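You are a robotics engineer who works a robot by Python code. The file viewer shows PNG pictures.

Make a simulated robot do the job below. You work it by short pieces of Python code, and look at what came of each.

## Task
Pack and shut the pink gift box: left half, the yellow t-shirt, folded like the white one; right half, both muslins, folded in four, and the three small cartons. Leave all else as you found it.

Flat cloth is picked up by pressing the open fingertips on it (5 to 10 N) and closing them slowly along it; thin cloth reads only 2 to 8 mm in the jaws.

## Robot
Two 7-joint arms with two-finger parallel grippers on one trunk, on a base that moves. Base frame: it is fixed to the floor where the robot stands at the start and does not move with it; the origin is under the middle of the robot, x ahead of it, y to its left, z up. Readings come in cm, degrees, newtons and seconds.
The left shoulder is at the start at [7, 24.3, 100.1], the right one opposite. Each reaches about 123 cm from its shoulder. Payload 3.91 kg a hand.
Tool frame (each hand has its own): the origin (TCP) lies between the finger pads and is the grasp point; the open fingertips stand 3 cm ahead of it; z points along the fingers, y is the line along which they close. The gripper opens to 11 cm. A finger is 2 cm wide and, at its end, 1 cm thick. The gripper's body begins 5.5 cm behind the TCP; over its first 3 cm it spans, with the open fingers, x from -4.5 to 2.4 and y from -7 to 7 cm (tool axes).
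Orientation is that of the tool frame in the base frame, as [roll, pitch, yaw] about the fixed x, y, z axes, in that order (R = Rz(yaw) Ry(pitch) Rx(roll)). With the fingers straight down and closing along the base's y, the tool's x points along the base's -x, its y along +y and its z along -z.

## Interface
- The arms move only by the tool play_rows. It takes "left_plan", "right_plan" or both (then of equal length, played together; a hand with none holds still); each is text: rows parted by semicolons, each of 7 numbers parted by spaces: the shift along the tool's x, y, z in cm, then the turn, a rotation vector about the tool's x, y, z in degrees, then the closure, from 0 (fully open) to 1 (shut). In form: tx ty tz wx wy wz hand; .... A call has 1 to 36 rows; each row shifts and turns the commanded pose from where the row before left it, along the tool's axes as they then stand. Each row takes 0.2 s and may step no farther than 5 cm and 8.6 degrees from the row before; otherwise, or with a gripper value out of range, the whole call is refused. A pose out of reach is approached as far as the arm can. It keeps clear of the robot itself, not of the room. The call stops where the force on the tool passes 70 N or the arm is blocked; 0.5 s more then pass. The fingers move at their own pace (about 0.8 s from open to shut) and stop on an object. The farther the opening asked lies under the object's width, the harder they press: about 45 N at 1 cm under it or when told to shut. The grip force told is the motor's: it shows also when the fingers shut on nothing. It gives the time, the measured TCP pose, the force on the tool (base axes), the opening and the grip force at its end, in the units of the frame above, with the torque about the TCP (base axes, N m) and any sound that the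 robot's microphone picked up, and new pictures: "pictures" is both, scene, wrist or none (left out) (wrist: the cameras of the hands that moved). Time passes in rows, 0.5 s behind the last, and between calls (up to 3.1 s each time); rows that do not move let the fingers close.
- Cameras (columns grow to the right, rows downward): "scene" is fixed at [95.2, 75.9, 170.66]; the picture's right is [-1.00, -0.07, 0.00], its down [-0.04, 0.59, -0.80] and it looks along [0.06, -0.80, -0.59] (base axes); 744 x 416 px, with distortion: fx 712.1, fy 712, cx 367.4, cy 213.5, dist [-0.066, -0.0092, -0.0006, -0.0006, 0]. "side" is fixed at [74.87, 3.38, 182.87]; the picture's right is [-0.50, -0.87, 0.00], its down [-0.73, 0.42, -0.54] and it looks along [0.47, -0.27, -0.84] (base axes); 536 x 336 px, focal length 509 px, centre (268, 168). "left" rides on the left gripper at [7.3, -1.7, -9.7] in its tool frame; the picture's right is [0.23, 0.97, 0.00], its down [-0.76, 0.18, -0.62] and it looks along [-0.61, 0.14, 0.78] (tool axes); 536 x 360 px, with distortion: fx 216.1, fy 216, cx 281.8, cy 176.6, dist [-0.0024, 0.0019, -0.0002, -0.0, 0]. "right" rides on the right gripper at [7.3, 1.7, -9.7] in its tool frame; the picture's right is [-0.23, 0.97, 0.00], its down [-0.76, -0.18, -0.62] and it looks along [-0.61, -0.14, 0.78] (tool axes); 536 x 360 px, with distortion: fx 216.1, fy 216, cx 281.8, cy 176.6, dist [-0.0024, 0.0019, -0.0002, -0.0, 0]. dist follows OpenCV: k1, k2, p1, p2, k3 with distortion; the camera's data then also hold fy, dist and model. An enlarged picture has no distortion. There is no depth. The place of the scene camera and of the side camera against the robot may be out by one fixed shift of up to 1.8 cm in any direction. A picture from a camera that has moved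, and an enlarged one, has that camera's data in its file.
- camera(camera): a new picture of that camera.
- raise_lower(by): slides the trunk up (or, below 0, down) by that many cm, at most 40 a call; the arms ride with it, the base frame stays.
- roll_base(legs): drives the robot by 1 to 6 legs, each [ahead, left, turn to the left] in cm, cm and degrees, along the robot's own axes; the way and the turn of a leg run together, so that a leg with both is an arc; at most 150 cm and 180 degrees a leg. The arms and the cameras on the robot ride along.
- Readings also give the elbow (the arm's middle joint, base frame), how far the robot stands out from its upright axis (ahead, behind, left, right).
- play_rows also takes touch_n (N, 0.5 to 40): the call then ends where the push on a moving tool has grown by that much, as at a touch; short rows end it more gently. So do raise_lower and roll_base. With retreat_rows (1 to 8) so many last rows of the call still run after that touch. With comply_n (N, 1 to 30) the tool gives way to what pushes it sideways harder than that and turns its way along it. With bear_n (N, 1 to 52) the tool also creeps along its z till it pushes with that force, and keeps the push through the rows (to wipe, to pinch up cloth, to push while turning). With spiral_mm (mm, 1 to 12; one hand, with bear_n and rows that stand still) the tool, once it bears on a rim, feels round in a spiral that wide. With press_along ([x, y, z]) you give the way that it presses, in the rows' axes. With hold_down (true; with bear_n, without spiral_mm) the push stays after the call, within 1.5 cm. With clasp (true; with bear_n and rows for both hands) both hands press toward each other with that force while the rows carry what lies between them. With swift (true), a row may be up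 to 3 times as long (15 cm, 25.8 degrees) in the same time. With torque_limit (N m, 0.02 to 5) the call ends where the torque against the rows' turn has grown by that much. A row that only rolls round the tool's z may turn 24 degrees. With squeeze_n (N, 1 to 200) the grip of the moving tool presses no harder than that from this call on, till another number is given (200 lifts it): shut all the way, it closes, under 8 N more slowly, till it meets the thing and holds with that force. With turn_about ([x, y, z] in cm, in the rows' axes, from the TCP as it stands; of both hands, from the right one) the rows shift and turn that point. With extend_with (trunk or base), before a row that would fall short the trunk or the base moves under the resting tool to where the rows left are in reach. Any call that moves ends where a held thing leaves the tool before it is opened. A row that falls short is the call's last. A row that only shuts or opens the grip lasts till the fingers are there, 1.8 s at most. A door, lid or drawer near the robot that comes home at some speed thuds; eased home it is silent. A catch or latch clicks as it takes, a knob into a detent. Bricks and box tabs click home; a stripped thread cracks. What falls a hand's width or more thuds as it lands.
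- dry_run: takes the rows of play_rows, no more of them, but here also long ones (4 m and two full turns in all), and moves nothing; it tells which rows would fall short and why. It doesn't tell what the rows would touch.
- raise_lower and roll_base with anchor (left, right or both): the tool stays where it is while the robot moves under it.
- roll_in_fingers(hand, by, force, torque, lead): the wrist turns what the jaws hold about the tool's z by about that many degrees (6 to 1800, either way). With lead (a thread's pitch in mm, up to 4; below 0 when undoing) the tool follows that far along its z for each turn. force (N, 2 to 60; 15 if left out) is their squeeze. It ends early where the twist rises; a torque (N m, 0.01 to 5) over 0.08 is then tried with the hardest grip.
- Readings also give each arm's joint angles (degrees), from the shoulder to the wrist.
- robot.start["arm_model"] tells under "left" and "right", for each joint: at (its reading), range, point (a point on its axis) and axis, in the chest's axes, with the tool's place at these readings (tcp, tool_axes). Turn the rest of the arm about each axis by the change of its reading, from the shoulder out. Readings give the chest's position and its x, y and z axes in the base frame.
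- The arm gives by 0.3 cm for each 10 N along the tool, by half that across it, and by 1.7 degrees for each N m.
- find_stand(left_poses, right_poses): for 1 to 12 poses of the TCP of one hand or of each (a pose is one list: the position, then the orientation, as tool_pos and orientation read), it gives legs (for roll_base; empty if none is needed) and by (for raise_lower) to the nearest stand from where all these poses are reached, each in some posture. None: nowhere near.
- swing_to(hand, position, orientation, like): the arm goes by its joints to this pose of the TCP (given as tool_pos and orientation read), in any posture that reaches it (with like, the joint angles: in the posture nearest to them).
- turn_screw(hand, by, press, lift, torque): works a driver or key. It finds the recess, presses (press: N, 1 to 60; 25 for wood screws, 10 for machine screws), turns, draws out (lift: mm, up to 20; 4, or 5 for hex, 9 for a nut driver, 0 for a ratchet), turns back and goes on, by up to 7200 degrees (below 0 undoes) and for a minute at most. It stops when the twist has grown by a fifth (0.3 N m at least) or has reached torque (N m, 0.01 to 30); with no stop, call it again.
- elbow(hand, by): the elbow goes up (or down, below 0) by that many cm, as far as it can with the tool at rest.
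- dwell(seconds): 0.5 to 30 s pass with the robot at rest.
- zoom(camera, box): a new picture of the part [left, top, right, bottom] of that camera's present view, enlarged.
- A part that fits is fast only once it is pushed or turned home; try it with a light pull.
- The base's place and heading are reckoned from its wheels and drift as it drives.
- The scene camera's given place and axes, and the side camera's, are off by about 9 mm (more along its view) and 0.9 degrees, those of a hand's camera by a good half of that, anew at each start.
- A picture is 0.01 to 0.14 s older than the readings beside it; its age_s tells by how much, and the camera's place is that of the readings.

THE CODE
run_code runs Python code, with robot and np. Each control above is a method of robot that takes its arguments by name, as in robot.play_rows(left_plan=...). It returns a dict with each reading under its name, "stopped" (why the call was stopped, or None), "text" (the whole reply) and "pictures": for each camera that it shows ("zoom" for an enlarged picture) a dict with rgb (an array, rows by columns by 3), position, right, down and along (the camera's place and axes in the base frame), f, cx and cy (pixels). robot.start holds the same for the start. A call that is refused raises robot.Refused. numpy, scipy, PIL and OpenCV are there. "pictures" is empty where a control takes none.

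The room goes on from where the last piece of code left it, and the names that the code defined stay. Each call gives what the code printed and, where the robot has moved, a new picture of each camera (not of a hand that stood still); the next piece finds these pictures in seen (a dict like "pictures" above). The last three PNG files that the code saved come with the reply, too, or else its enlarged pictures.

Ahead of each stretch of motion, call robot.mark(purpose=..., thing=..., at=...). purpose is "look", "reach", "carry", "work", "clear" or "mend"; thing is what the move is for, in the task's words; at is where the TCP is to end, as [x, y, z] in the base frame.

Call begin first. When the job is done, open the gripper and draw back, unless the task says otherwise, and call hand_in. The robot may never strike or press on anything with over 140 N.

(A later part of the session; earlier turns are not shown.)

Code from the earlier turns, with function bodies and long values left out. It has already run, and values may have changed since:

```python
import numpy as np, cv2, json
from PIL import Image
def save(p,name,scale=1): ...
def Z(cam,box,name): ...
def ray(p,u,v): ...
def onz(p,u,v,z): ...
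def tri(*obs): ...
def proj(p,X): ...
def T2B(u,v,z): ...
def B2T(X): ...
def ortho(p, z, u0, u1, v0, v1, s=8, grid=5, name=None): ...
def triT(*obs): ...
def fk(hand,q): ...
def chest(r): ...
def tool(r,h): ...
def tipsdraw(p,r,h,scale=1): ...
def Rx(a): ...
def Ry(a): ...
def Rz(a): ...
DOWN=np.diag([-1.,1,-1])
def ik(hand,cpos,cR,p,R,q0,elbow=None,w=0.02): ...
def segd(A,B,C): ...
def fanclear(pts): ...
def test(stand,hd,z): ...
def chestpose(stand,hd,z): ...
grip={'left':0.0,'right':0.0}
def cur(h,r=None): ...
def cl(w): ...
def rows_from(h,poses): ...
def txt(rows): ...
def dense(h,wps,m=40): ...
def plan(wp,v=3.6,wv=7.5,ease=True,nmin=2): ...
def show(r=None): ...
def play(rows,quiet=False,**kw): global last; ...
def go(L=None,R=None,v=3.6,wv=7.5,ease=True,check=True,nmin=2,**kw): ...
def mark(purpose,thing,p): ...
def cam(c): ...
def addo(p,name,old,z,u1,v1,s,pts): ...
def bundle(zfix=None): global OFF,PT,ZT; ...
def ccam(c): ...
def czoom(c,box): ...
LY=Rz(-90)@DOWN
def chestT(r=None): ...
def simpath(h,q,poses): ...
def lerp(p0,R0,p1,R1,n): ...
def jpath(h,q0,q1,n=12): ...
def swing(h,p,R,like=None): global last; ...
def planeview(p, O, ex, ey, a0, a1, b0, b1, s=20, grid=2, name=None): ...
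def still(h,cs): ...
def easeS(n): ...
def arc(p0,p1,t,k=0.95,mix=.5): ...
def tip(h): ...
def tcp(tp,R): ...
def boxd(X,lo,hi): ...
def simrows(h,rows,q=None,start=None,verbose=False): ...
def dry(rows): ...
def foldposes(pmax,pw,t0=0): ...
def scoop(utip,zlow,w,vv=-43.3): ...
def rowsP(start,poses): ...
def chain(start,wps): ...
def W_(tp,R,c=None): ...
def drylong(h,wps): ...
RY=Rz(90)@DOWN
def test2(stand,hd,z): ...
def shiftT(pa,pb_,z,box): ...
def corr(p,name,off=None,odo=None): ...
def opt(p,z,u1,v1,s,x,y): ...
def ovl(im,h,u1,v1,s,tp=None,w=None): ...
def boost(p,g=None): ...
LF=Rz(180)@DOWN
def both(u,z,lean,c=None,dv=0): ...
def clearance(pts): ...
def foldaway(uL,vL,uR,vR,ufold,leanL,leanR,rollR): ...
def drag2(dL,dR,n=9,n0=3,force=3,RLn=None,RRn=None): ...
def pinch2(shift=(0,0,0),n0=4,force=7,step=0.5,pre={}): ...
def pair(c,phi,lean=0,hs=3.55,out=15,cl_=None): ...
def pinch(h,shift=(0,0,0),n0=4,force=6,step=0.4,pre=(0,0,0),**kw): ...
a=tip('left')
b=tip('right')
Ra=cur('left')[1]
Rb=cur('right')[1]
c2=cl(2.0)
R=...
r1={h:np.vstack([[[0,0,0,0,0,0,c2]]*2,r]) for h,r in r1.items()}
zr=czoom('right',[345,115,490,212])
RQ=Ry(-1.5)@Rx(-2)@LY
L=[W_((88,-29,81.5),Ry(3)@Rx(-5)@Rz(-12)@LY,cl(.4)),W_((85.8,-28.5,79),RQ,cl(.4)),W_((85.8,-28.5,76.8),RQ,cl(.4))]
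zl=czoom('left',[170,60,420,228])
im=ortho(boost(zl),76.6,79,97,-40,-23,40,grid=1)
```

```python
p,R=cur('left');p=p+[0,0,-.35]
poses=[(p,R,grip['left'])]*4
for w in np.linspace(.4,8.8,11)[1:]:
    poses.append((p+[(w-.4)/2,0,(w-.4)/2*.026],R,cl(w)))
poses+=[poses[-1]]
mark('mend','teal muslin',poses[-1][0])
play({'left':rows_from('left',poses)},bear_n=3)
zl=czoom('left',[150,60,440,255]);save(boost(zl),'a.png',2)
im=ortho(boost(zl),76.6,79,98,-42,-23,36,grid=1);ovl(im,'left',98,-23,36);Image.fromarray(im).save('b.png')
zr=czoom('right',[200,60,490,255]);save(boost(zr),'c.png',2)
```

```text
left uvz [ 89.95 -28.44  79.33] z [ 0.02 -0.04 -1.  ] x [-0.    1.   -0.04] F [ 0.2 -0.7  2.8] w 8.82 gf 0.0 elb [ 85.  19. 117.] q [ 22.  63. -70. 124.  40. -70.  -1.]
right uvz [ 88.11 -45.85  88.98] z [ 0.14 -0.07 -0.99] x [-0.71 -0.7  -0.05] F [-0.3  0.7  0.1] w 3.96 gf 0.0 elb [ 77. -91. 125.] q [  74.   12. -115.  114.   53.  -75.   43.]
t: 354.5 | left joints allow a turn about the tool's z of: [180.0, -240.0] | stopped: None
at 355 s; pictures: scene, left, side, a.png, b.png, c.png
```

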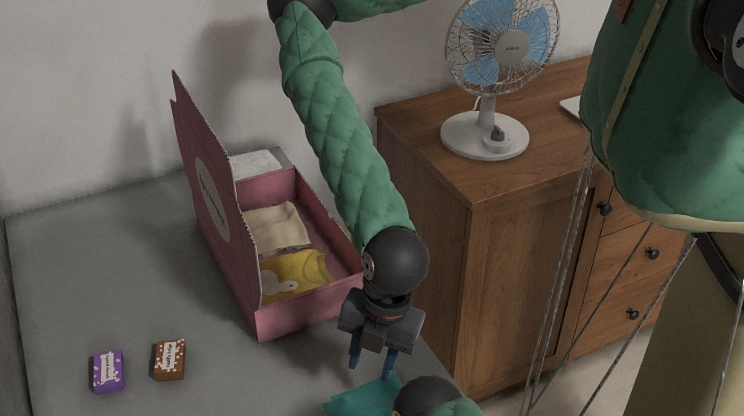

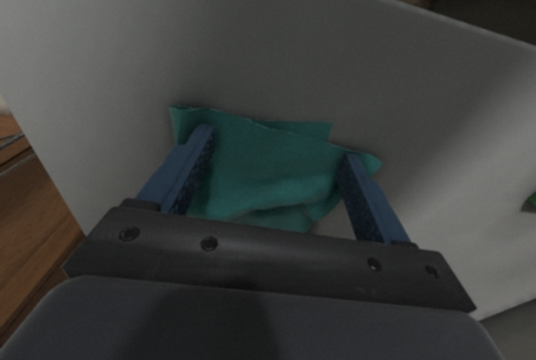

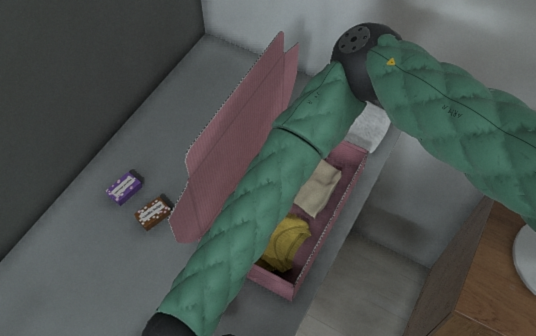

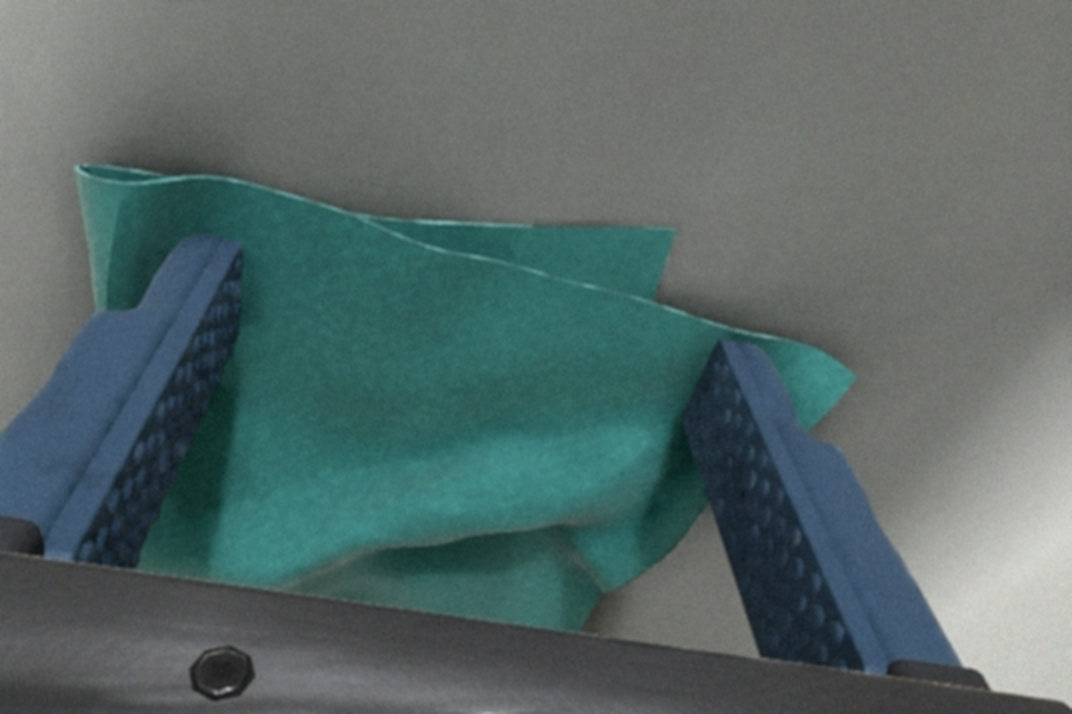

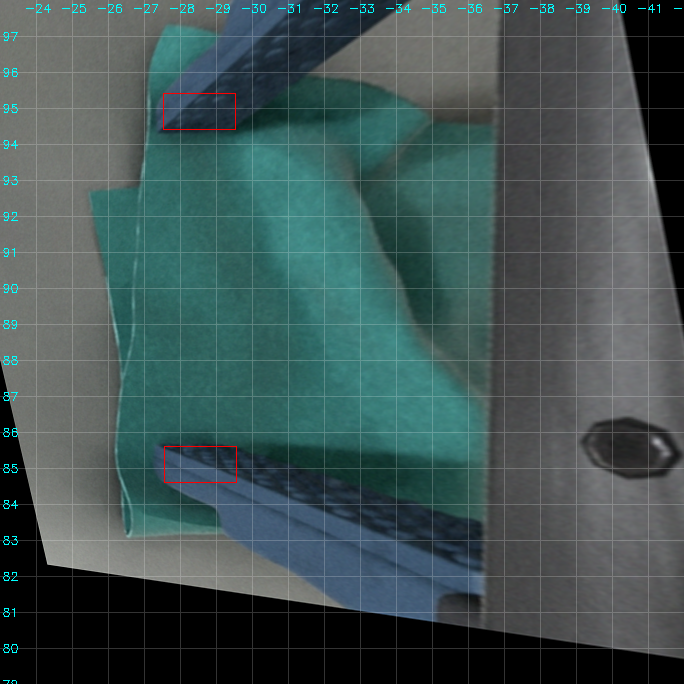

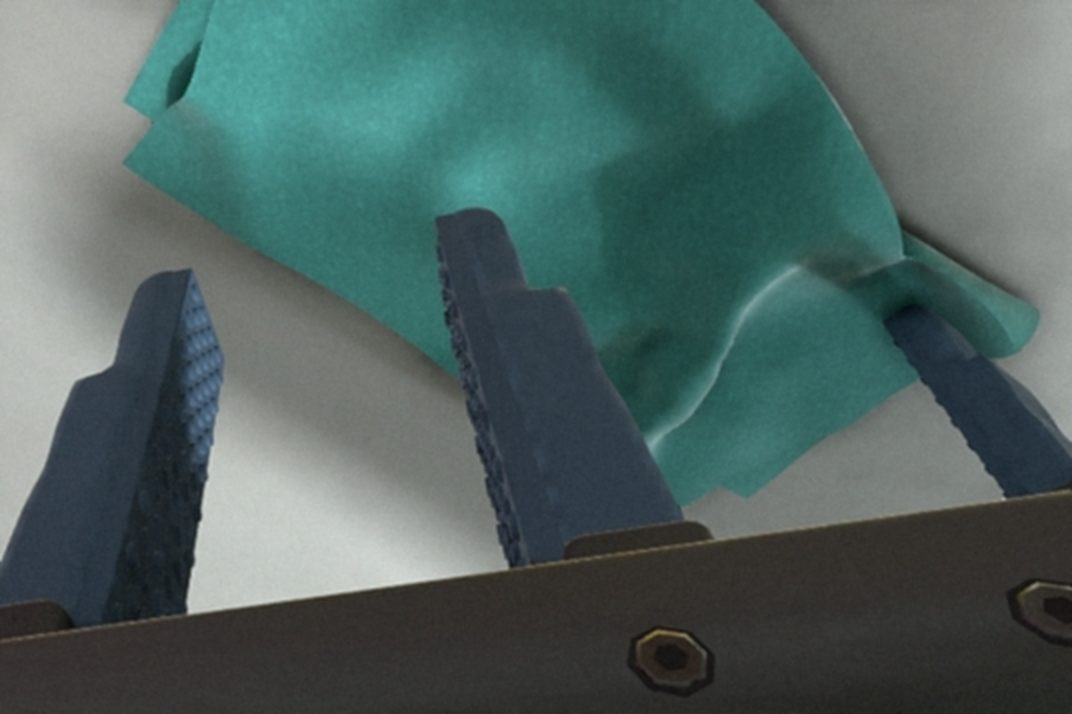

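```python
t0=tip('left');Rn=Ry(3.2)@Rx(-2)@LY;c=grip['left']
t1=np.array([t0[0],t0[1],76.53])
poses=[(tcp((t0+t1)/2+[0,0,.1],Ry(1)@Rx(-2)@LY),Ry(1)@Rx(-2)@LY,c)]+[(tcp(t1,Rn),Rn,c)]*2
for f in(.1,.3,.55,.8,1): poses.append((tcp(t1+np.array([-2.6,1.3,0])*f,Rn),Rn,c))
mark('mend','teal muslin',poses[-1][0])
play({'left':rows_from('left',poses)},bear_n=2.5)
zl=czoom('left',[150,60,440,255]);save(boost(zl),'a.png',2)
im=ortho(boost(zl),76.6,79,98,-42,-23,36,grid=1);ovl(im,'left',98,-23,36);Image.fromarray(im).save('b.png')
zr=czoom('right',[200,0,500,220]);ortho(boost(zr),76.4,74,98,-54,-22,24,grid=2,name='c.png')
```

```text
left uvz [ 87.56 -27.2   79.44] z [-0.05 -0.03 -1.  ] x [ 0.    1.   -0.03] F [ 0.7 -0.3  1.2] w 8.85 gf 0.2 elb [ 84.  20. 118.] q [ 21.  64. -70. 125.  44. -70.  -2.]
right uvz [ 88.1  -45.84  88.99] z [ 0.14 -0.07 -0.99] x [-0.71 -0.7  -0.05] F [-0.2  0.7  0.1] w 3.96 gf 0.0 elb [ 77. -91. 125.] q [  74.   12. -115.  114.   53.  -75.   43.]
t: 356.5 | left joints allow a turn about the tool's z of: [180.0, -240.0] | stopped: None
at 357 s; pictures: scene, left, side, a.png, b.png, c.png
```

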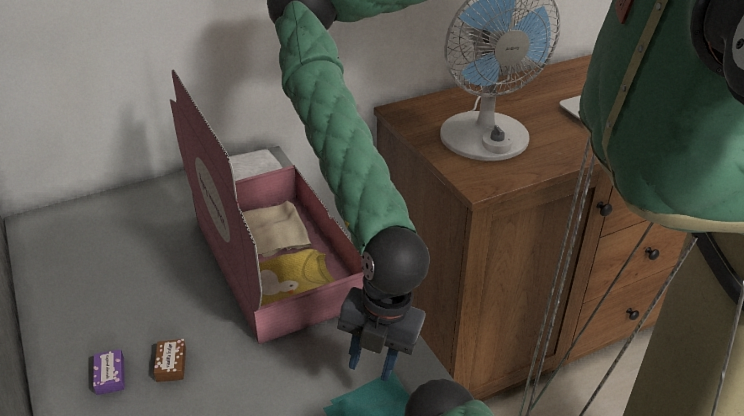

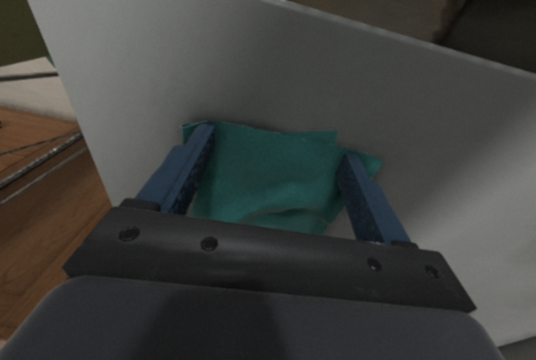

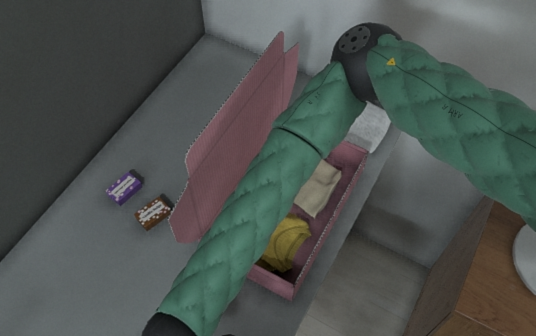

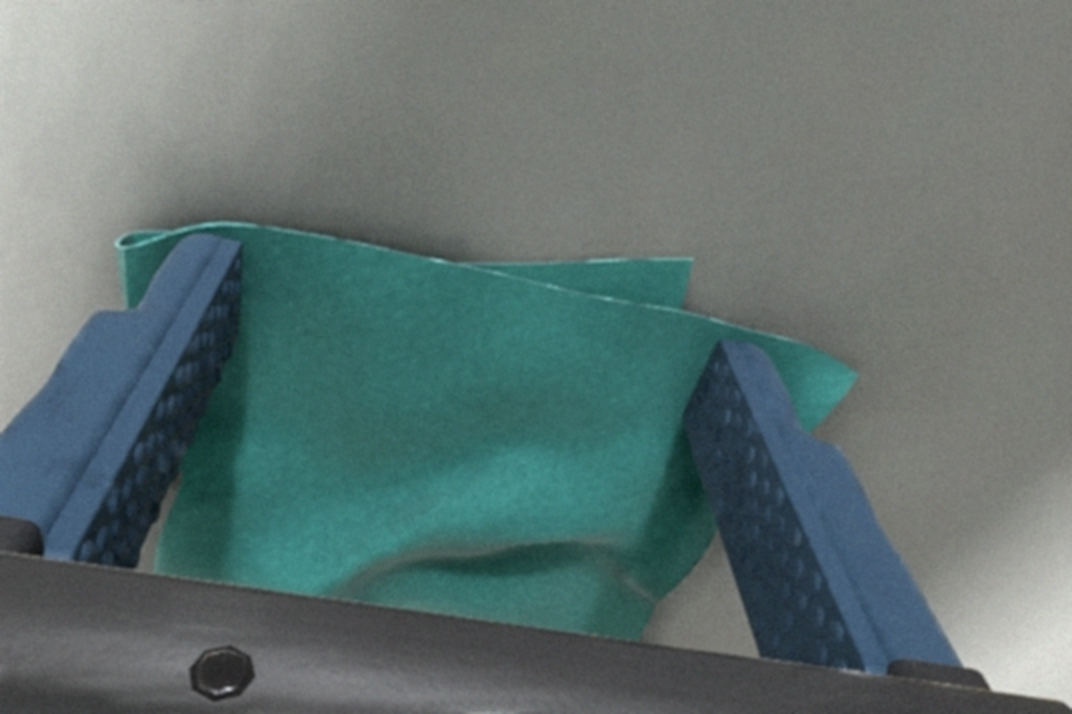

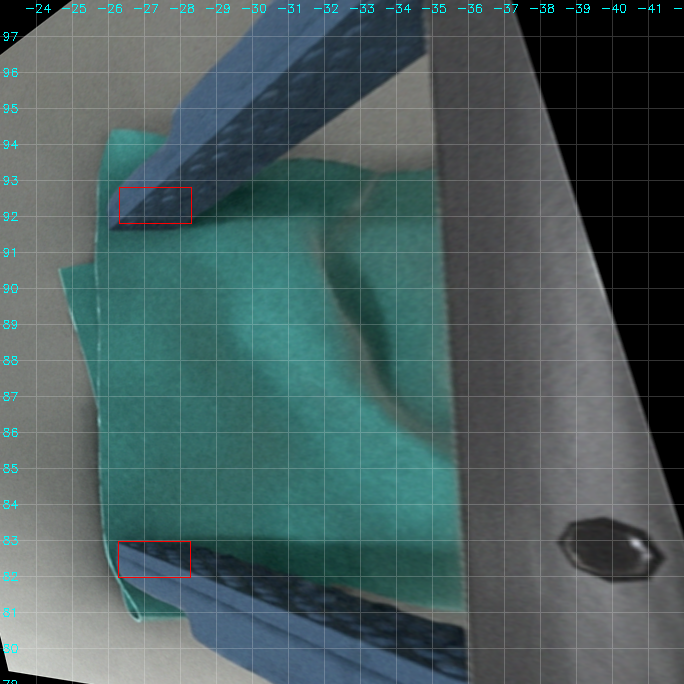

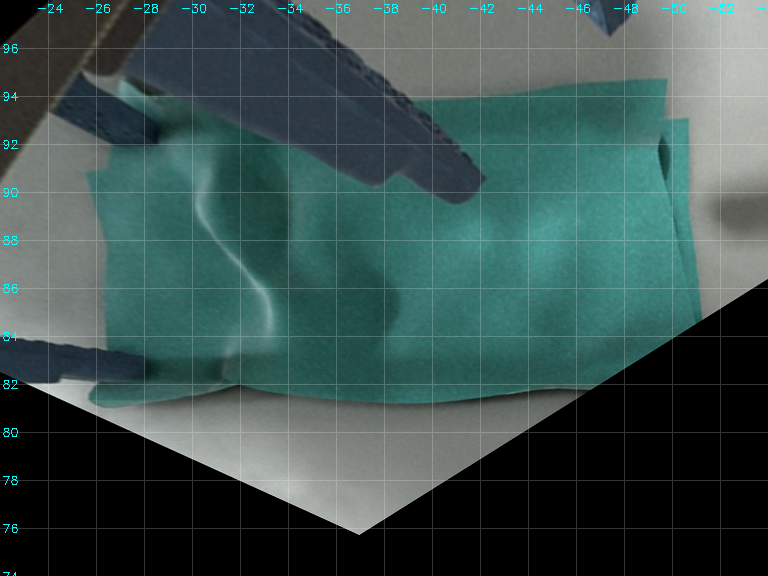

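```python
RLm=Ry(16)@LF;RRm=Ry(-16)@DOWN
a=tip('left');Ra=cur('left')[1]
L=[W_(a+[0,0,2.5],Ra),W_((90,-31,82.5),Ry(12)@Rz(-42)@LY,cl(6)),W_((90.6,-36.3,81),RLm,cl(6)),W_((90.4,-37.4,77.1),RLm,cl(6))]
R=[W_(tip('right')+[-.5,.2,0],Ry(-9)@Rx(-3)@Rz(-50)@RY,cl(6)),W_((84.5,-42.5,84),Ry(-14)@Rz(-72)@RY,cl(6)),W_((83.5,-38.4,81),RRm,cl(6)),W_((83.7,-37.5,77.1),RRm,cl(6))]
mark('reach','teal muslin',L[-1][0])
go(L=L,R=R,v=2.4,wv=7.5)
z=czoom('left',[60,40,500,300]); im=ortho(boost(z),76.4,77,99,-55,-21,28,grid=2); ovl(im,'left',99,-21,28);ovl(im,'right',99,-21,28);Image.fromarray(im).save('a.png')
z=czoom('right',[60,40,536,300]); im=ortho(boost(z),76.4,77,99,-55,-21,28,grid=2); ovl(im,'left',99,-21,28);ovl(im,'right',99,-21,28);Image.fromarray(im).save('b.png')
```

```text
17 rows: every row is in reach
left clear (8.4, 'bottles') err 0.0 end q [ 37.  53. -79. 114.  65. -76. -96.] elb [ 92.  10. 114.]
right clear (12.4, 'lid') err 0.0 end q [  54.   11. -111.  110.   30.  -79.   88.] elb [ 70. -86. 109.]
left uvz [ 91.23 -37.38  79.94] z [-0.28  0.   -0.96] x [ 0.96 -0.   -0.28] F [ 0.6 -0.2  0.5] w 6.03 gf 0.1 elb [ 92.  10. 114.] q [ 36.  54. -78. 115.  64. -76. -96.]
right uvz [ 82.82 -37.54  79.99] z [ 0.27 -0.   -0.96] x [-0.96 -0.01 -0.27] F [-0.4 -0.   0.5] w 5.97 gf 0.0 elb [ 71. -86. 109.] q [  54.   10. -111.  110.   30.  -80.   88.]
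t: 360.3 | left joints allow a turn about the tool's z of: [80.0, -300.0] | right joints allow a turn about the tool's z of: [150.0, -300.0] | stopped: None
at 360 s; pictures: scene, right, left, side, a.png, b.png
```

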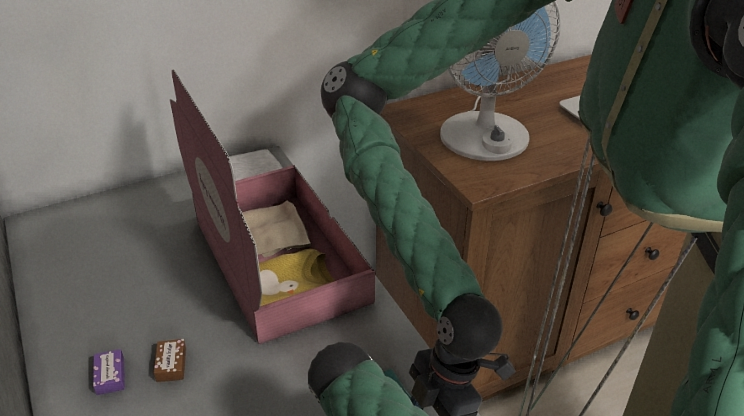

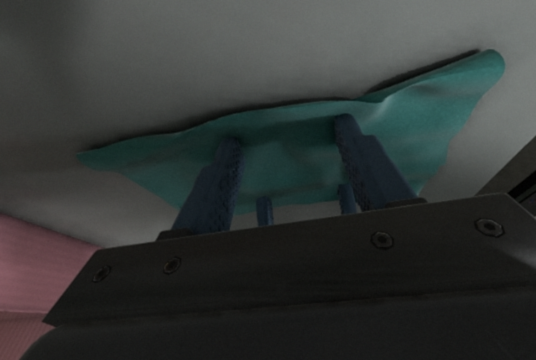

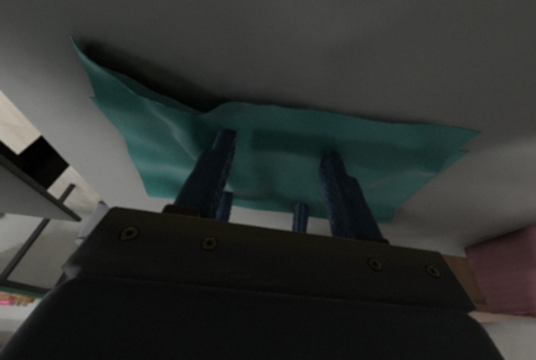

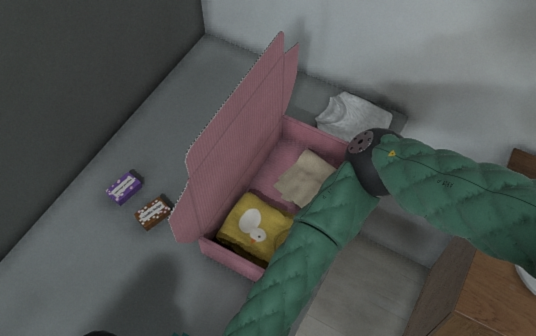

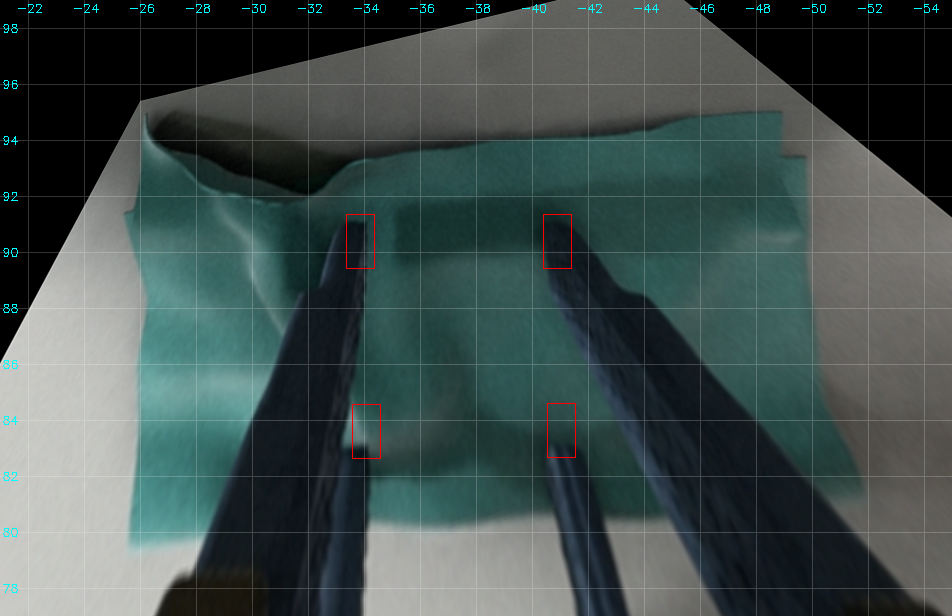

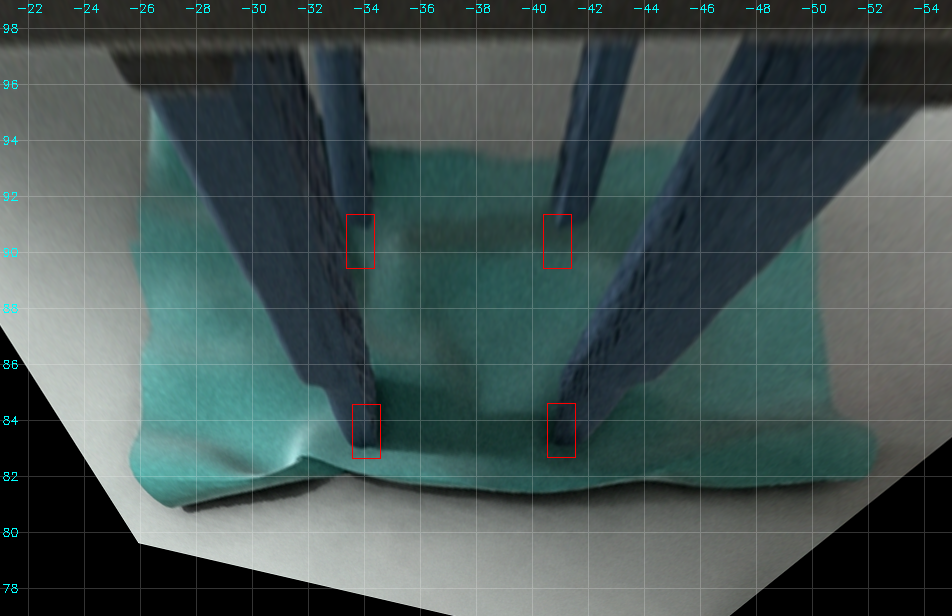

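```python
mark('work','teal muslin',cur('left')[0]+[0,1.3,-.7])
pinch2((0,1.4,0),pre={'right':(0.1,-0.05,-.2),'left':(0,-.2,-.2)})
z=czoom('left',[60,40,500,300]); im=ortho(boost(z),76.4,77,99,-55,-21,28,grid=2);Image.fromarray(im).save('a.png')
z=czoom('right',[100,30,500,298]); save(boost(z),'b.png',2)
```

```text
left uvz [ 91.07 -36.28  79.35] z [-0.28 -0.01 -0.96] x [ 0.96  0.   -0.28] F [ 0.1 -1.4  7. ] w 0.39 gf 12.1 elb [ 91.  11. 115.] q [ 36.  55. -78. 114.  64. -74. -97.]
right uvz [ 83.18 -36.32  79.33] z [ 0.27  0.   -0.96] x [-0.96 -0.   -0.27] F [ 0.4 -1.3  7. ] w 0.81 gf 32.2 elb [ 71. -85. 109.] q [  53.    9. -111.  108.   30.  -80.   88.]
t: 363.9 | left joints allow a turn about the tool's z of: [80.0, -310.0] | right joints allow a turn about the tool's z of: [150.0, -300.0] | stopped: None
at 364 s; pictures: scene, right, left, side, a.png, b.png
```

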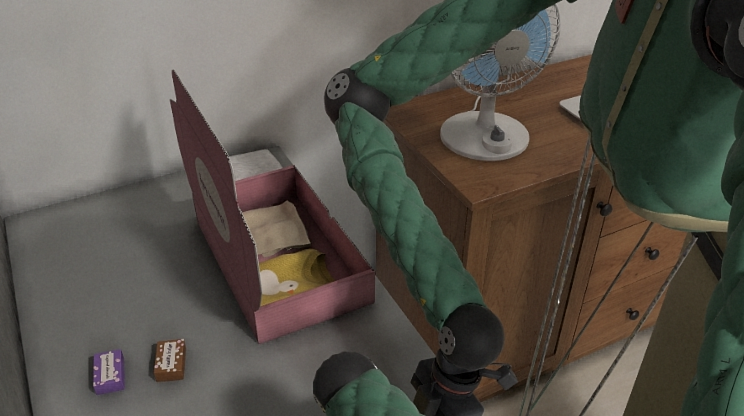

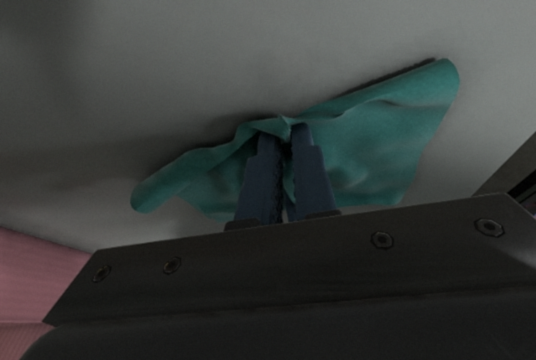

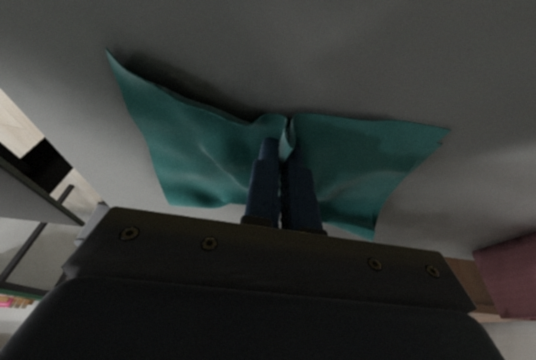

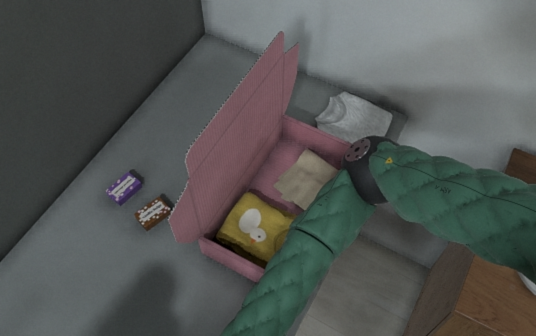

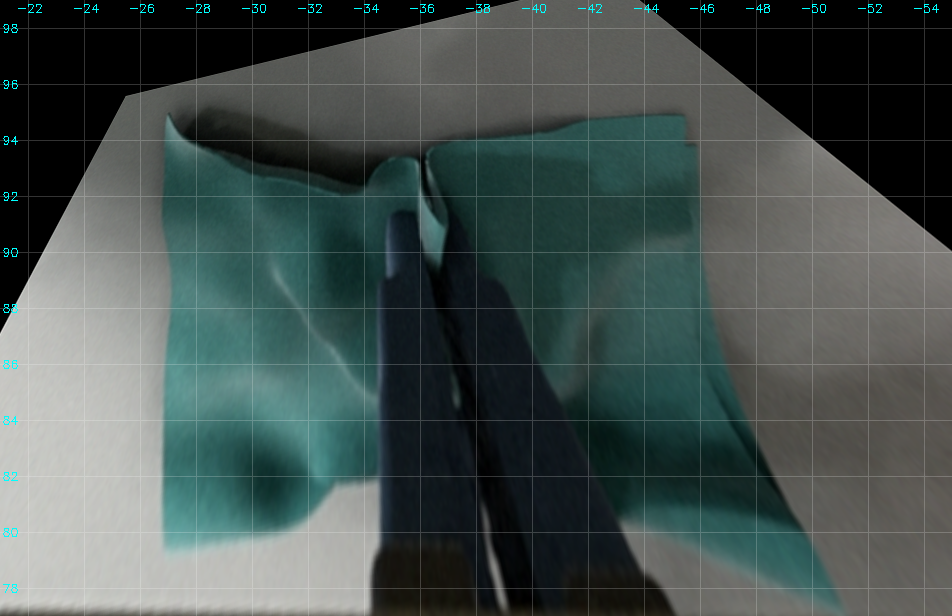

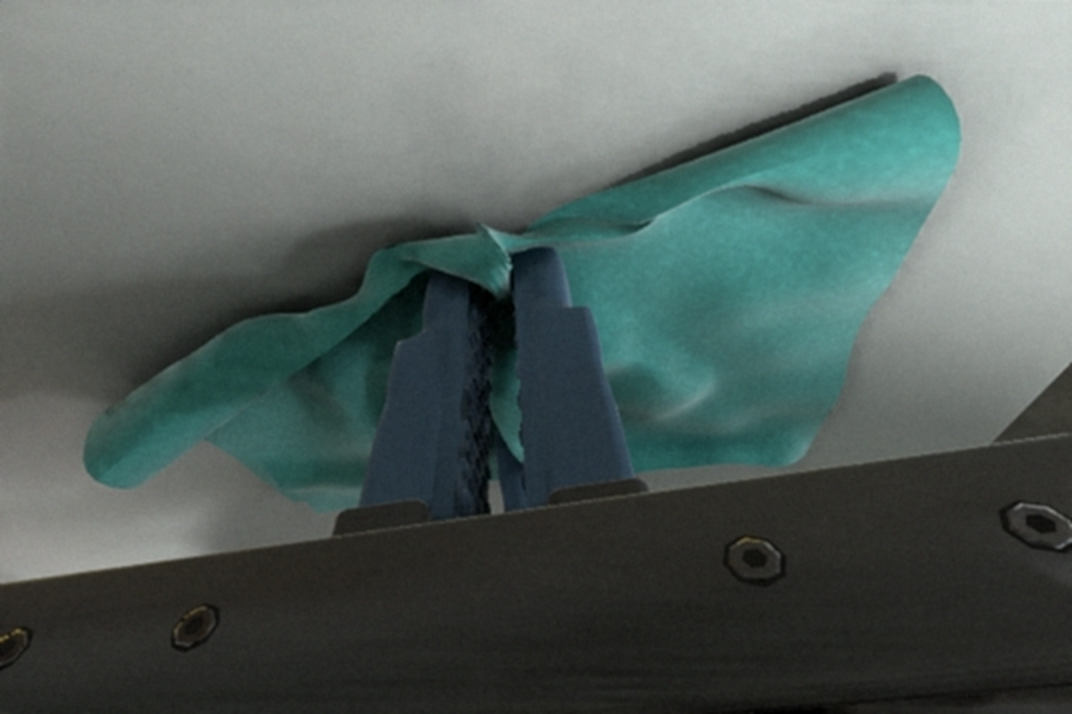

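```python
a=tip('left');b=tip('right');c0=(a+b)/2;hs=np.linalg.norm((a-b)[:2])/2;print(c0,hs)
L=[W_(a+[0,0,7],RLm)];R=[W_(b+[0,0,7],RRm)]
mark('work','teal muslin',L[-1][0])
go(L=L,R=R,v=1.8)
z=czoom('left',[150,40,400,208]); save(boost(z),'a.png',2)
z=czoom('right',[130,15,450,230]); save(boost(z),'b.png',2)
```

```text
[ 87.1123442  -36.30682165  76.45555695] 3.1244008164099317
6 rows: every row is in reach
left clear (8.7, 'bottles') err 0.0 end q [ 39.  57. -76. 120.  67. -79. -94.] elb [ 93.  12. 117.]
right clear (14.6, 'fan') err 0.0 end q [  56.   10. -108.  114.   34.  -84.   88.] elb [ 72. -86. 111.]
left uvz [ 91.07 -36.25  86.1 ] z [-0.27  0.01 -0.96] x [ 0.96  0.   -0.27] F [-0.1 -0.3  0.1] w 0.33 gf 9.6 elb [ 92.  12. 117.] q [ 38.  57. -76. 121.  67. -79. -94.]
right uvz [ 83.07 -36.25  86.07] z [ 0.28 -0.   -0.96] x [-0.96 -0.   -0.28] F [ 0.2  0.2 -0.1] w 0.78 gf 30.8 elb [ 72. -86. 111.] q [  56.    9. -108.  115.   33.  -85.   89.]
t: 365.5 | left joints allow a turn about the tool's z of: [80.0, -290.0] | right joints allow a turn about the tool's z of: [150.0, -170.0] | stopped: None
at 366 s; pictures: scene, right, left, side, a.png, b.png
```

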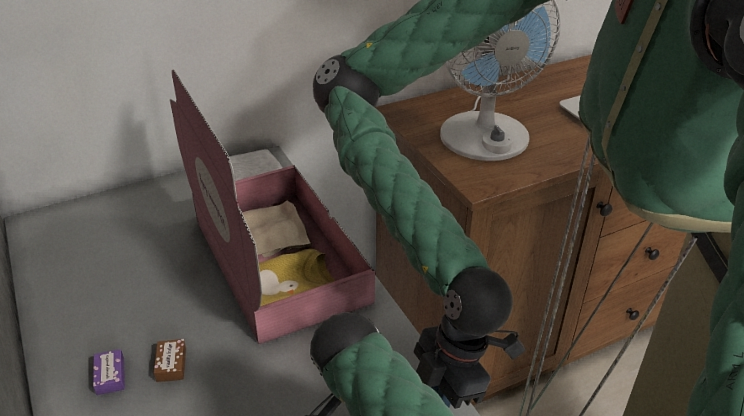

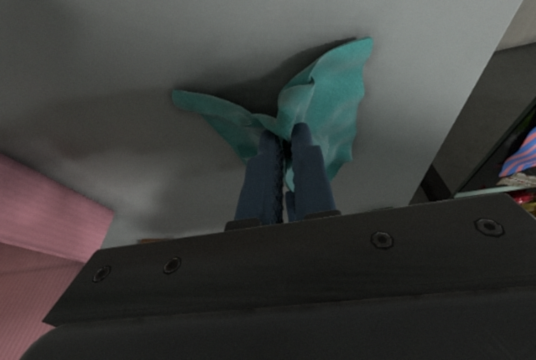

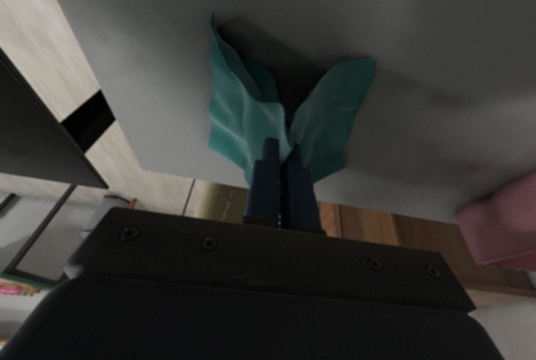

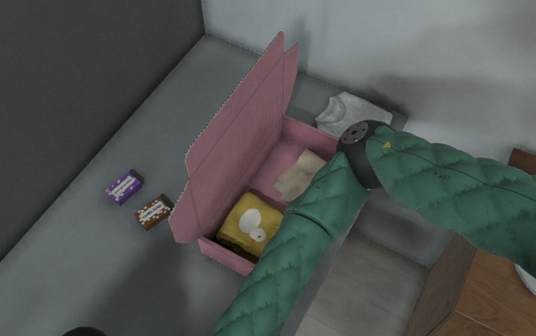

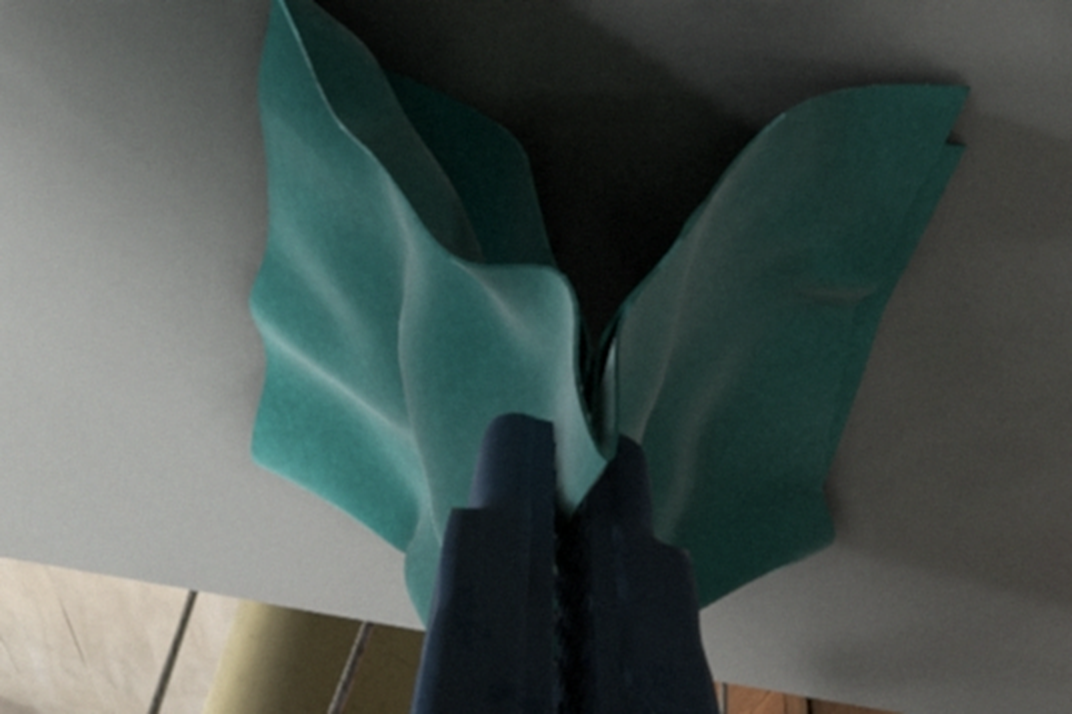

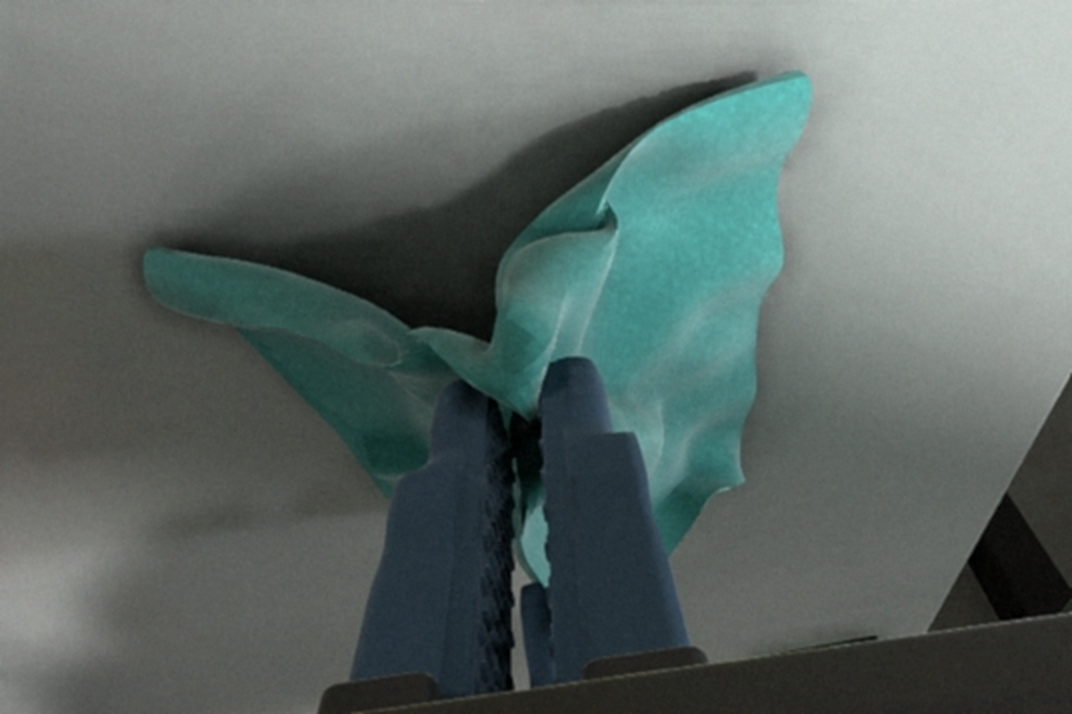

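```python
def pr(c,phi,lean=0): return pair(c,phi,lean,hs=3.13,out=16)
ws=[pr((87.5,-37,89),4),pr((88.5,-42,94.3),32),pr((88,-52,97),64,5),pr((86.8,-65,97.6),90,12),pr((87.5,-80,97.8),90,20),pr((91,-92.5,96.5),90,27),pr((94.6,-94.5,91.8),90,32),pr((95.8,-94.5,88),90,34)]
L=[w[0] for w in ws];R=[w[1] for w in ws]
rows=plan({'left':L,'right':R},v=3.3,wv=6)
print(len(rows['left']));assert dry(rows)
mark('carry','teal muslin',L[-1][0])
play(rows)
zl=czoom('left',[130,10,440,218]); save(boost(zl),'b.png',1.5)
zr=czoom('right',[130,0,440,208]); save(boost(zr),'c.png',1.5)
```

```text
30
30 rows: every row is in reach
left clear (5.7, 'lid') err 0.0 end q [ 48.   3. -81.  85.  12. -83.   9.] elb [ 92. -36. 106.]
right clear (4.4, 'wall') err 0.0 end q [  83.   56. -122.   97.   93.  -16.  -85.] elb [  46. -114.  136.]
left uvz [ 94.01 -90.63  90.46] z [ 0.53 -0.27 -0.8 ] x [ 0.15  0.96 -0.23] F [-0.2 -0.5  0.4] w 0.33 gf 9.4 elb [ 92. -35. 107.] q [ 49.   4. -81.  88.  12. -84.  10.]
right uvz [ 93.98 -98.75  90.16] z [ 0.54  0.28 -0.79] x [ 0.16 -0.96 -0.23] F [-0.2  0.7  0.1] w 0.81 gf 32.3 elb [  45. -115.  136.] q [  83.   57. -122.  100.   86.  -17.  -80.]
t: 372.9 | left joints allow a turn about the tool's z of: [230.0, -110.0] | right joints allow a turn about the tool's z of: [310.0, -90.0] | stopped: None
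at 373 s; pictures: scene, right, left, side, b.png, c.png
```

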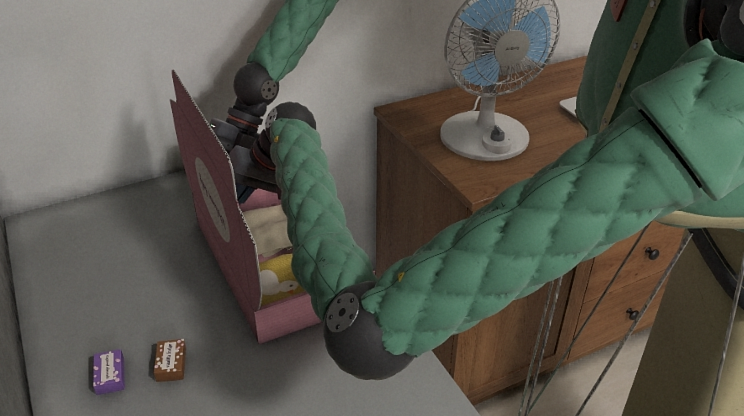

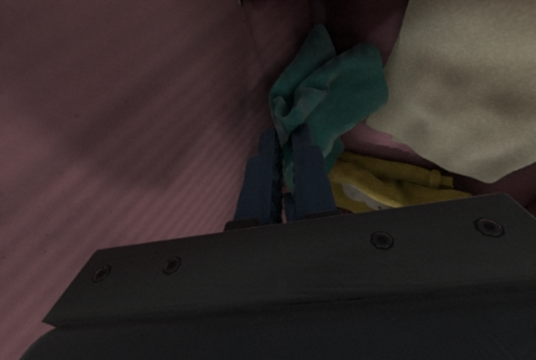

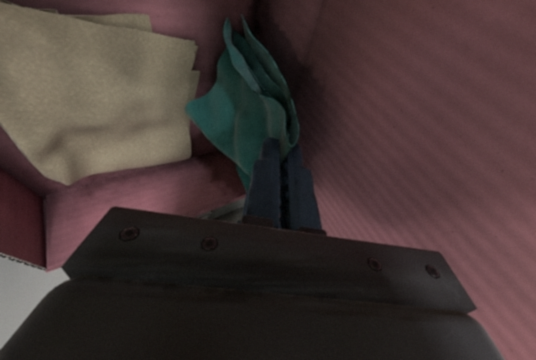

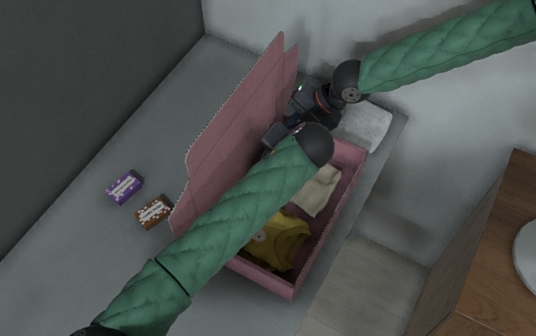

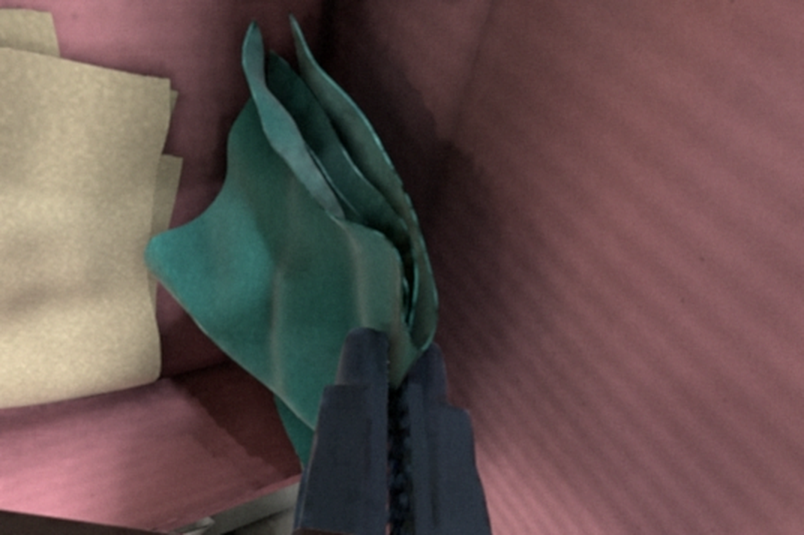

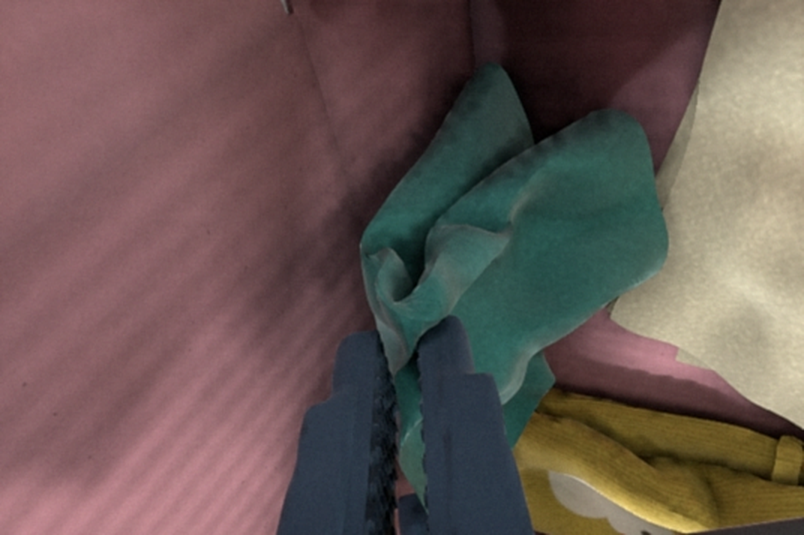

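```python
print(triT((zl,148/1.5,255/1.5),(zr,667/1.5,245/1.5)))
print(triT((zl,255/1.5,25/1.5),(zr,555/1.5,380/1.5)))
for p,x,y in[(zl,255,25),(zl,293,15),(zl,270,52),(zr,615,108),(zr,492,65)]:
    print([np.round(B2T(onz(p,x/1.5,y/1.5,zz)),1) for zz in(76.3,77.3,78.3)])
print(tip('left'),tip('right'))
```

```text
(array([ 91.9, -94.8,  78.1]), [0.05, 0.05])
(array([ 95.5, -87.2,  78.6]), [0.14, 0.14])
[array([ 96.6, -88.2,  76.3]), array([ 96.2, -87.8,  77.3]), array([ 95.8, -87.4,  78.3])]
[array([ 97.9, -87.9,  76.3]), array([ 97.4, -87.5,  77.3]), array([ 96.9, -87.1,  78.3])]
[array([ 97.2, -89. ,  76.3]), array([ 96.7, -88.5,  77.3]), array([ 96.3, -88.1,  78.3])]
[array([ 94.5, -98. ,  76.3]), array([ 94.2, -98.5,  77.3]), array([ 93.9, -99. ,  78.3])]
[array([ 98.6, -99.2,  76.3]), array([ 98.1, -99.7,  77.3]), array([  97.6, -100.1,   78.3])]
[ 95.60665272 -91.45647497  88.05873372] [ 95.60450057 -97.91276564  87.77824312]
at 373 s; pictures: none, as the robot has not moved
```

```python
ws=[pr((95.2,-94.7,86.2),90,33),pr((92.2,-94.7,85.5),90,29),pr((89.3,-94.7,83.9),90,25),pr((87.1,-94.7,81.3),90,20),pr((85.8,-94.7,78.4),90,16)]
L=[w[0] for w in ws];R=[w[1] for w in ws]
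rows=plan({'left':L,'right':R},v=1.5,wv=4)
assert dry(rows)
mark('carry','teal muslin',L[-1][0])
play(rows)
zl=czoom('left',[170,40,470,242]); save(boost(zl),'b.png',2)
save(boost(czoom('scene',[235,195,320,265])),'c.png',1)
ortho(boost(zl),77.2,76,102,-106,-82,28,grid=2,name='a.png')
```

```text
12 rows: every row is in reach
left clear (5.6, 'lid') err 0.0 end q [ 41.   2. -79.  82.  21. -77.  10.] elb [ 87. -36. 101.]
right clear (4.2, 'wall') err 0.0 end q [  79.   55. -126.   96.   94.  -27.  -83.] elb [  46. -115.  134.]
left uvz [ 85.06 -90.67  81.17] z [ 0.27 -0.28 -0.92] x [ 0.08  0.96 -0.27] F [ 0.2 -0.1  0.5] w 0.33 gf 8.8 elb [ 86. -35. 101.] q [ 40.   2. -79.  84.  21. -78.  10.]
right uvz [ 84.98 -98.36  81.32] z [ 0.27  0.28 -0.92] x [ 0.08 -0.96 -0.27] F [-0.4  0.1 -0.1] w 0.81 gf 32.1 elb [  44. -115.  133.] q [  77.   57. -122.   98.   89.  -29.  -80.]
t: 376.4 | left joints allow a turn about the tool's z of: [230.0, -90.0] | right joints allow a turn about the tool's z of: [260.0, -90.0] | stopped: None
at 376 s; pictures: scene, right, left, side, b.png, c.png, a.png
```

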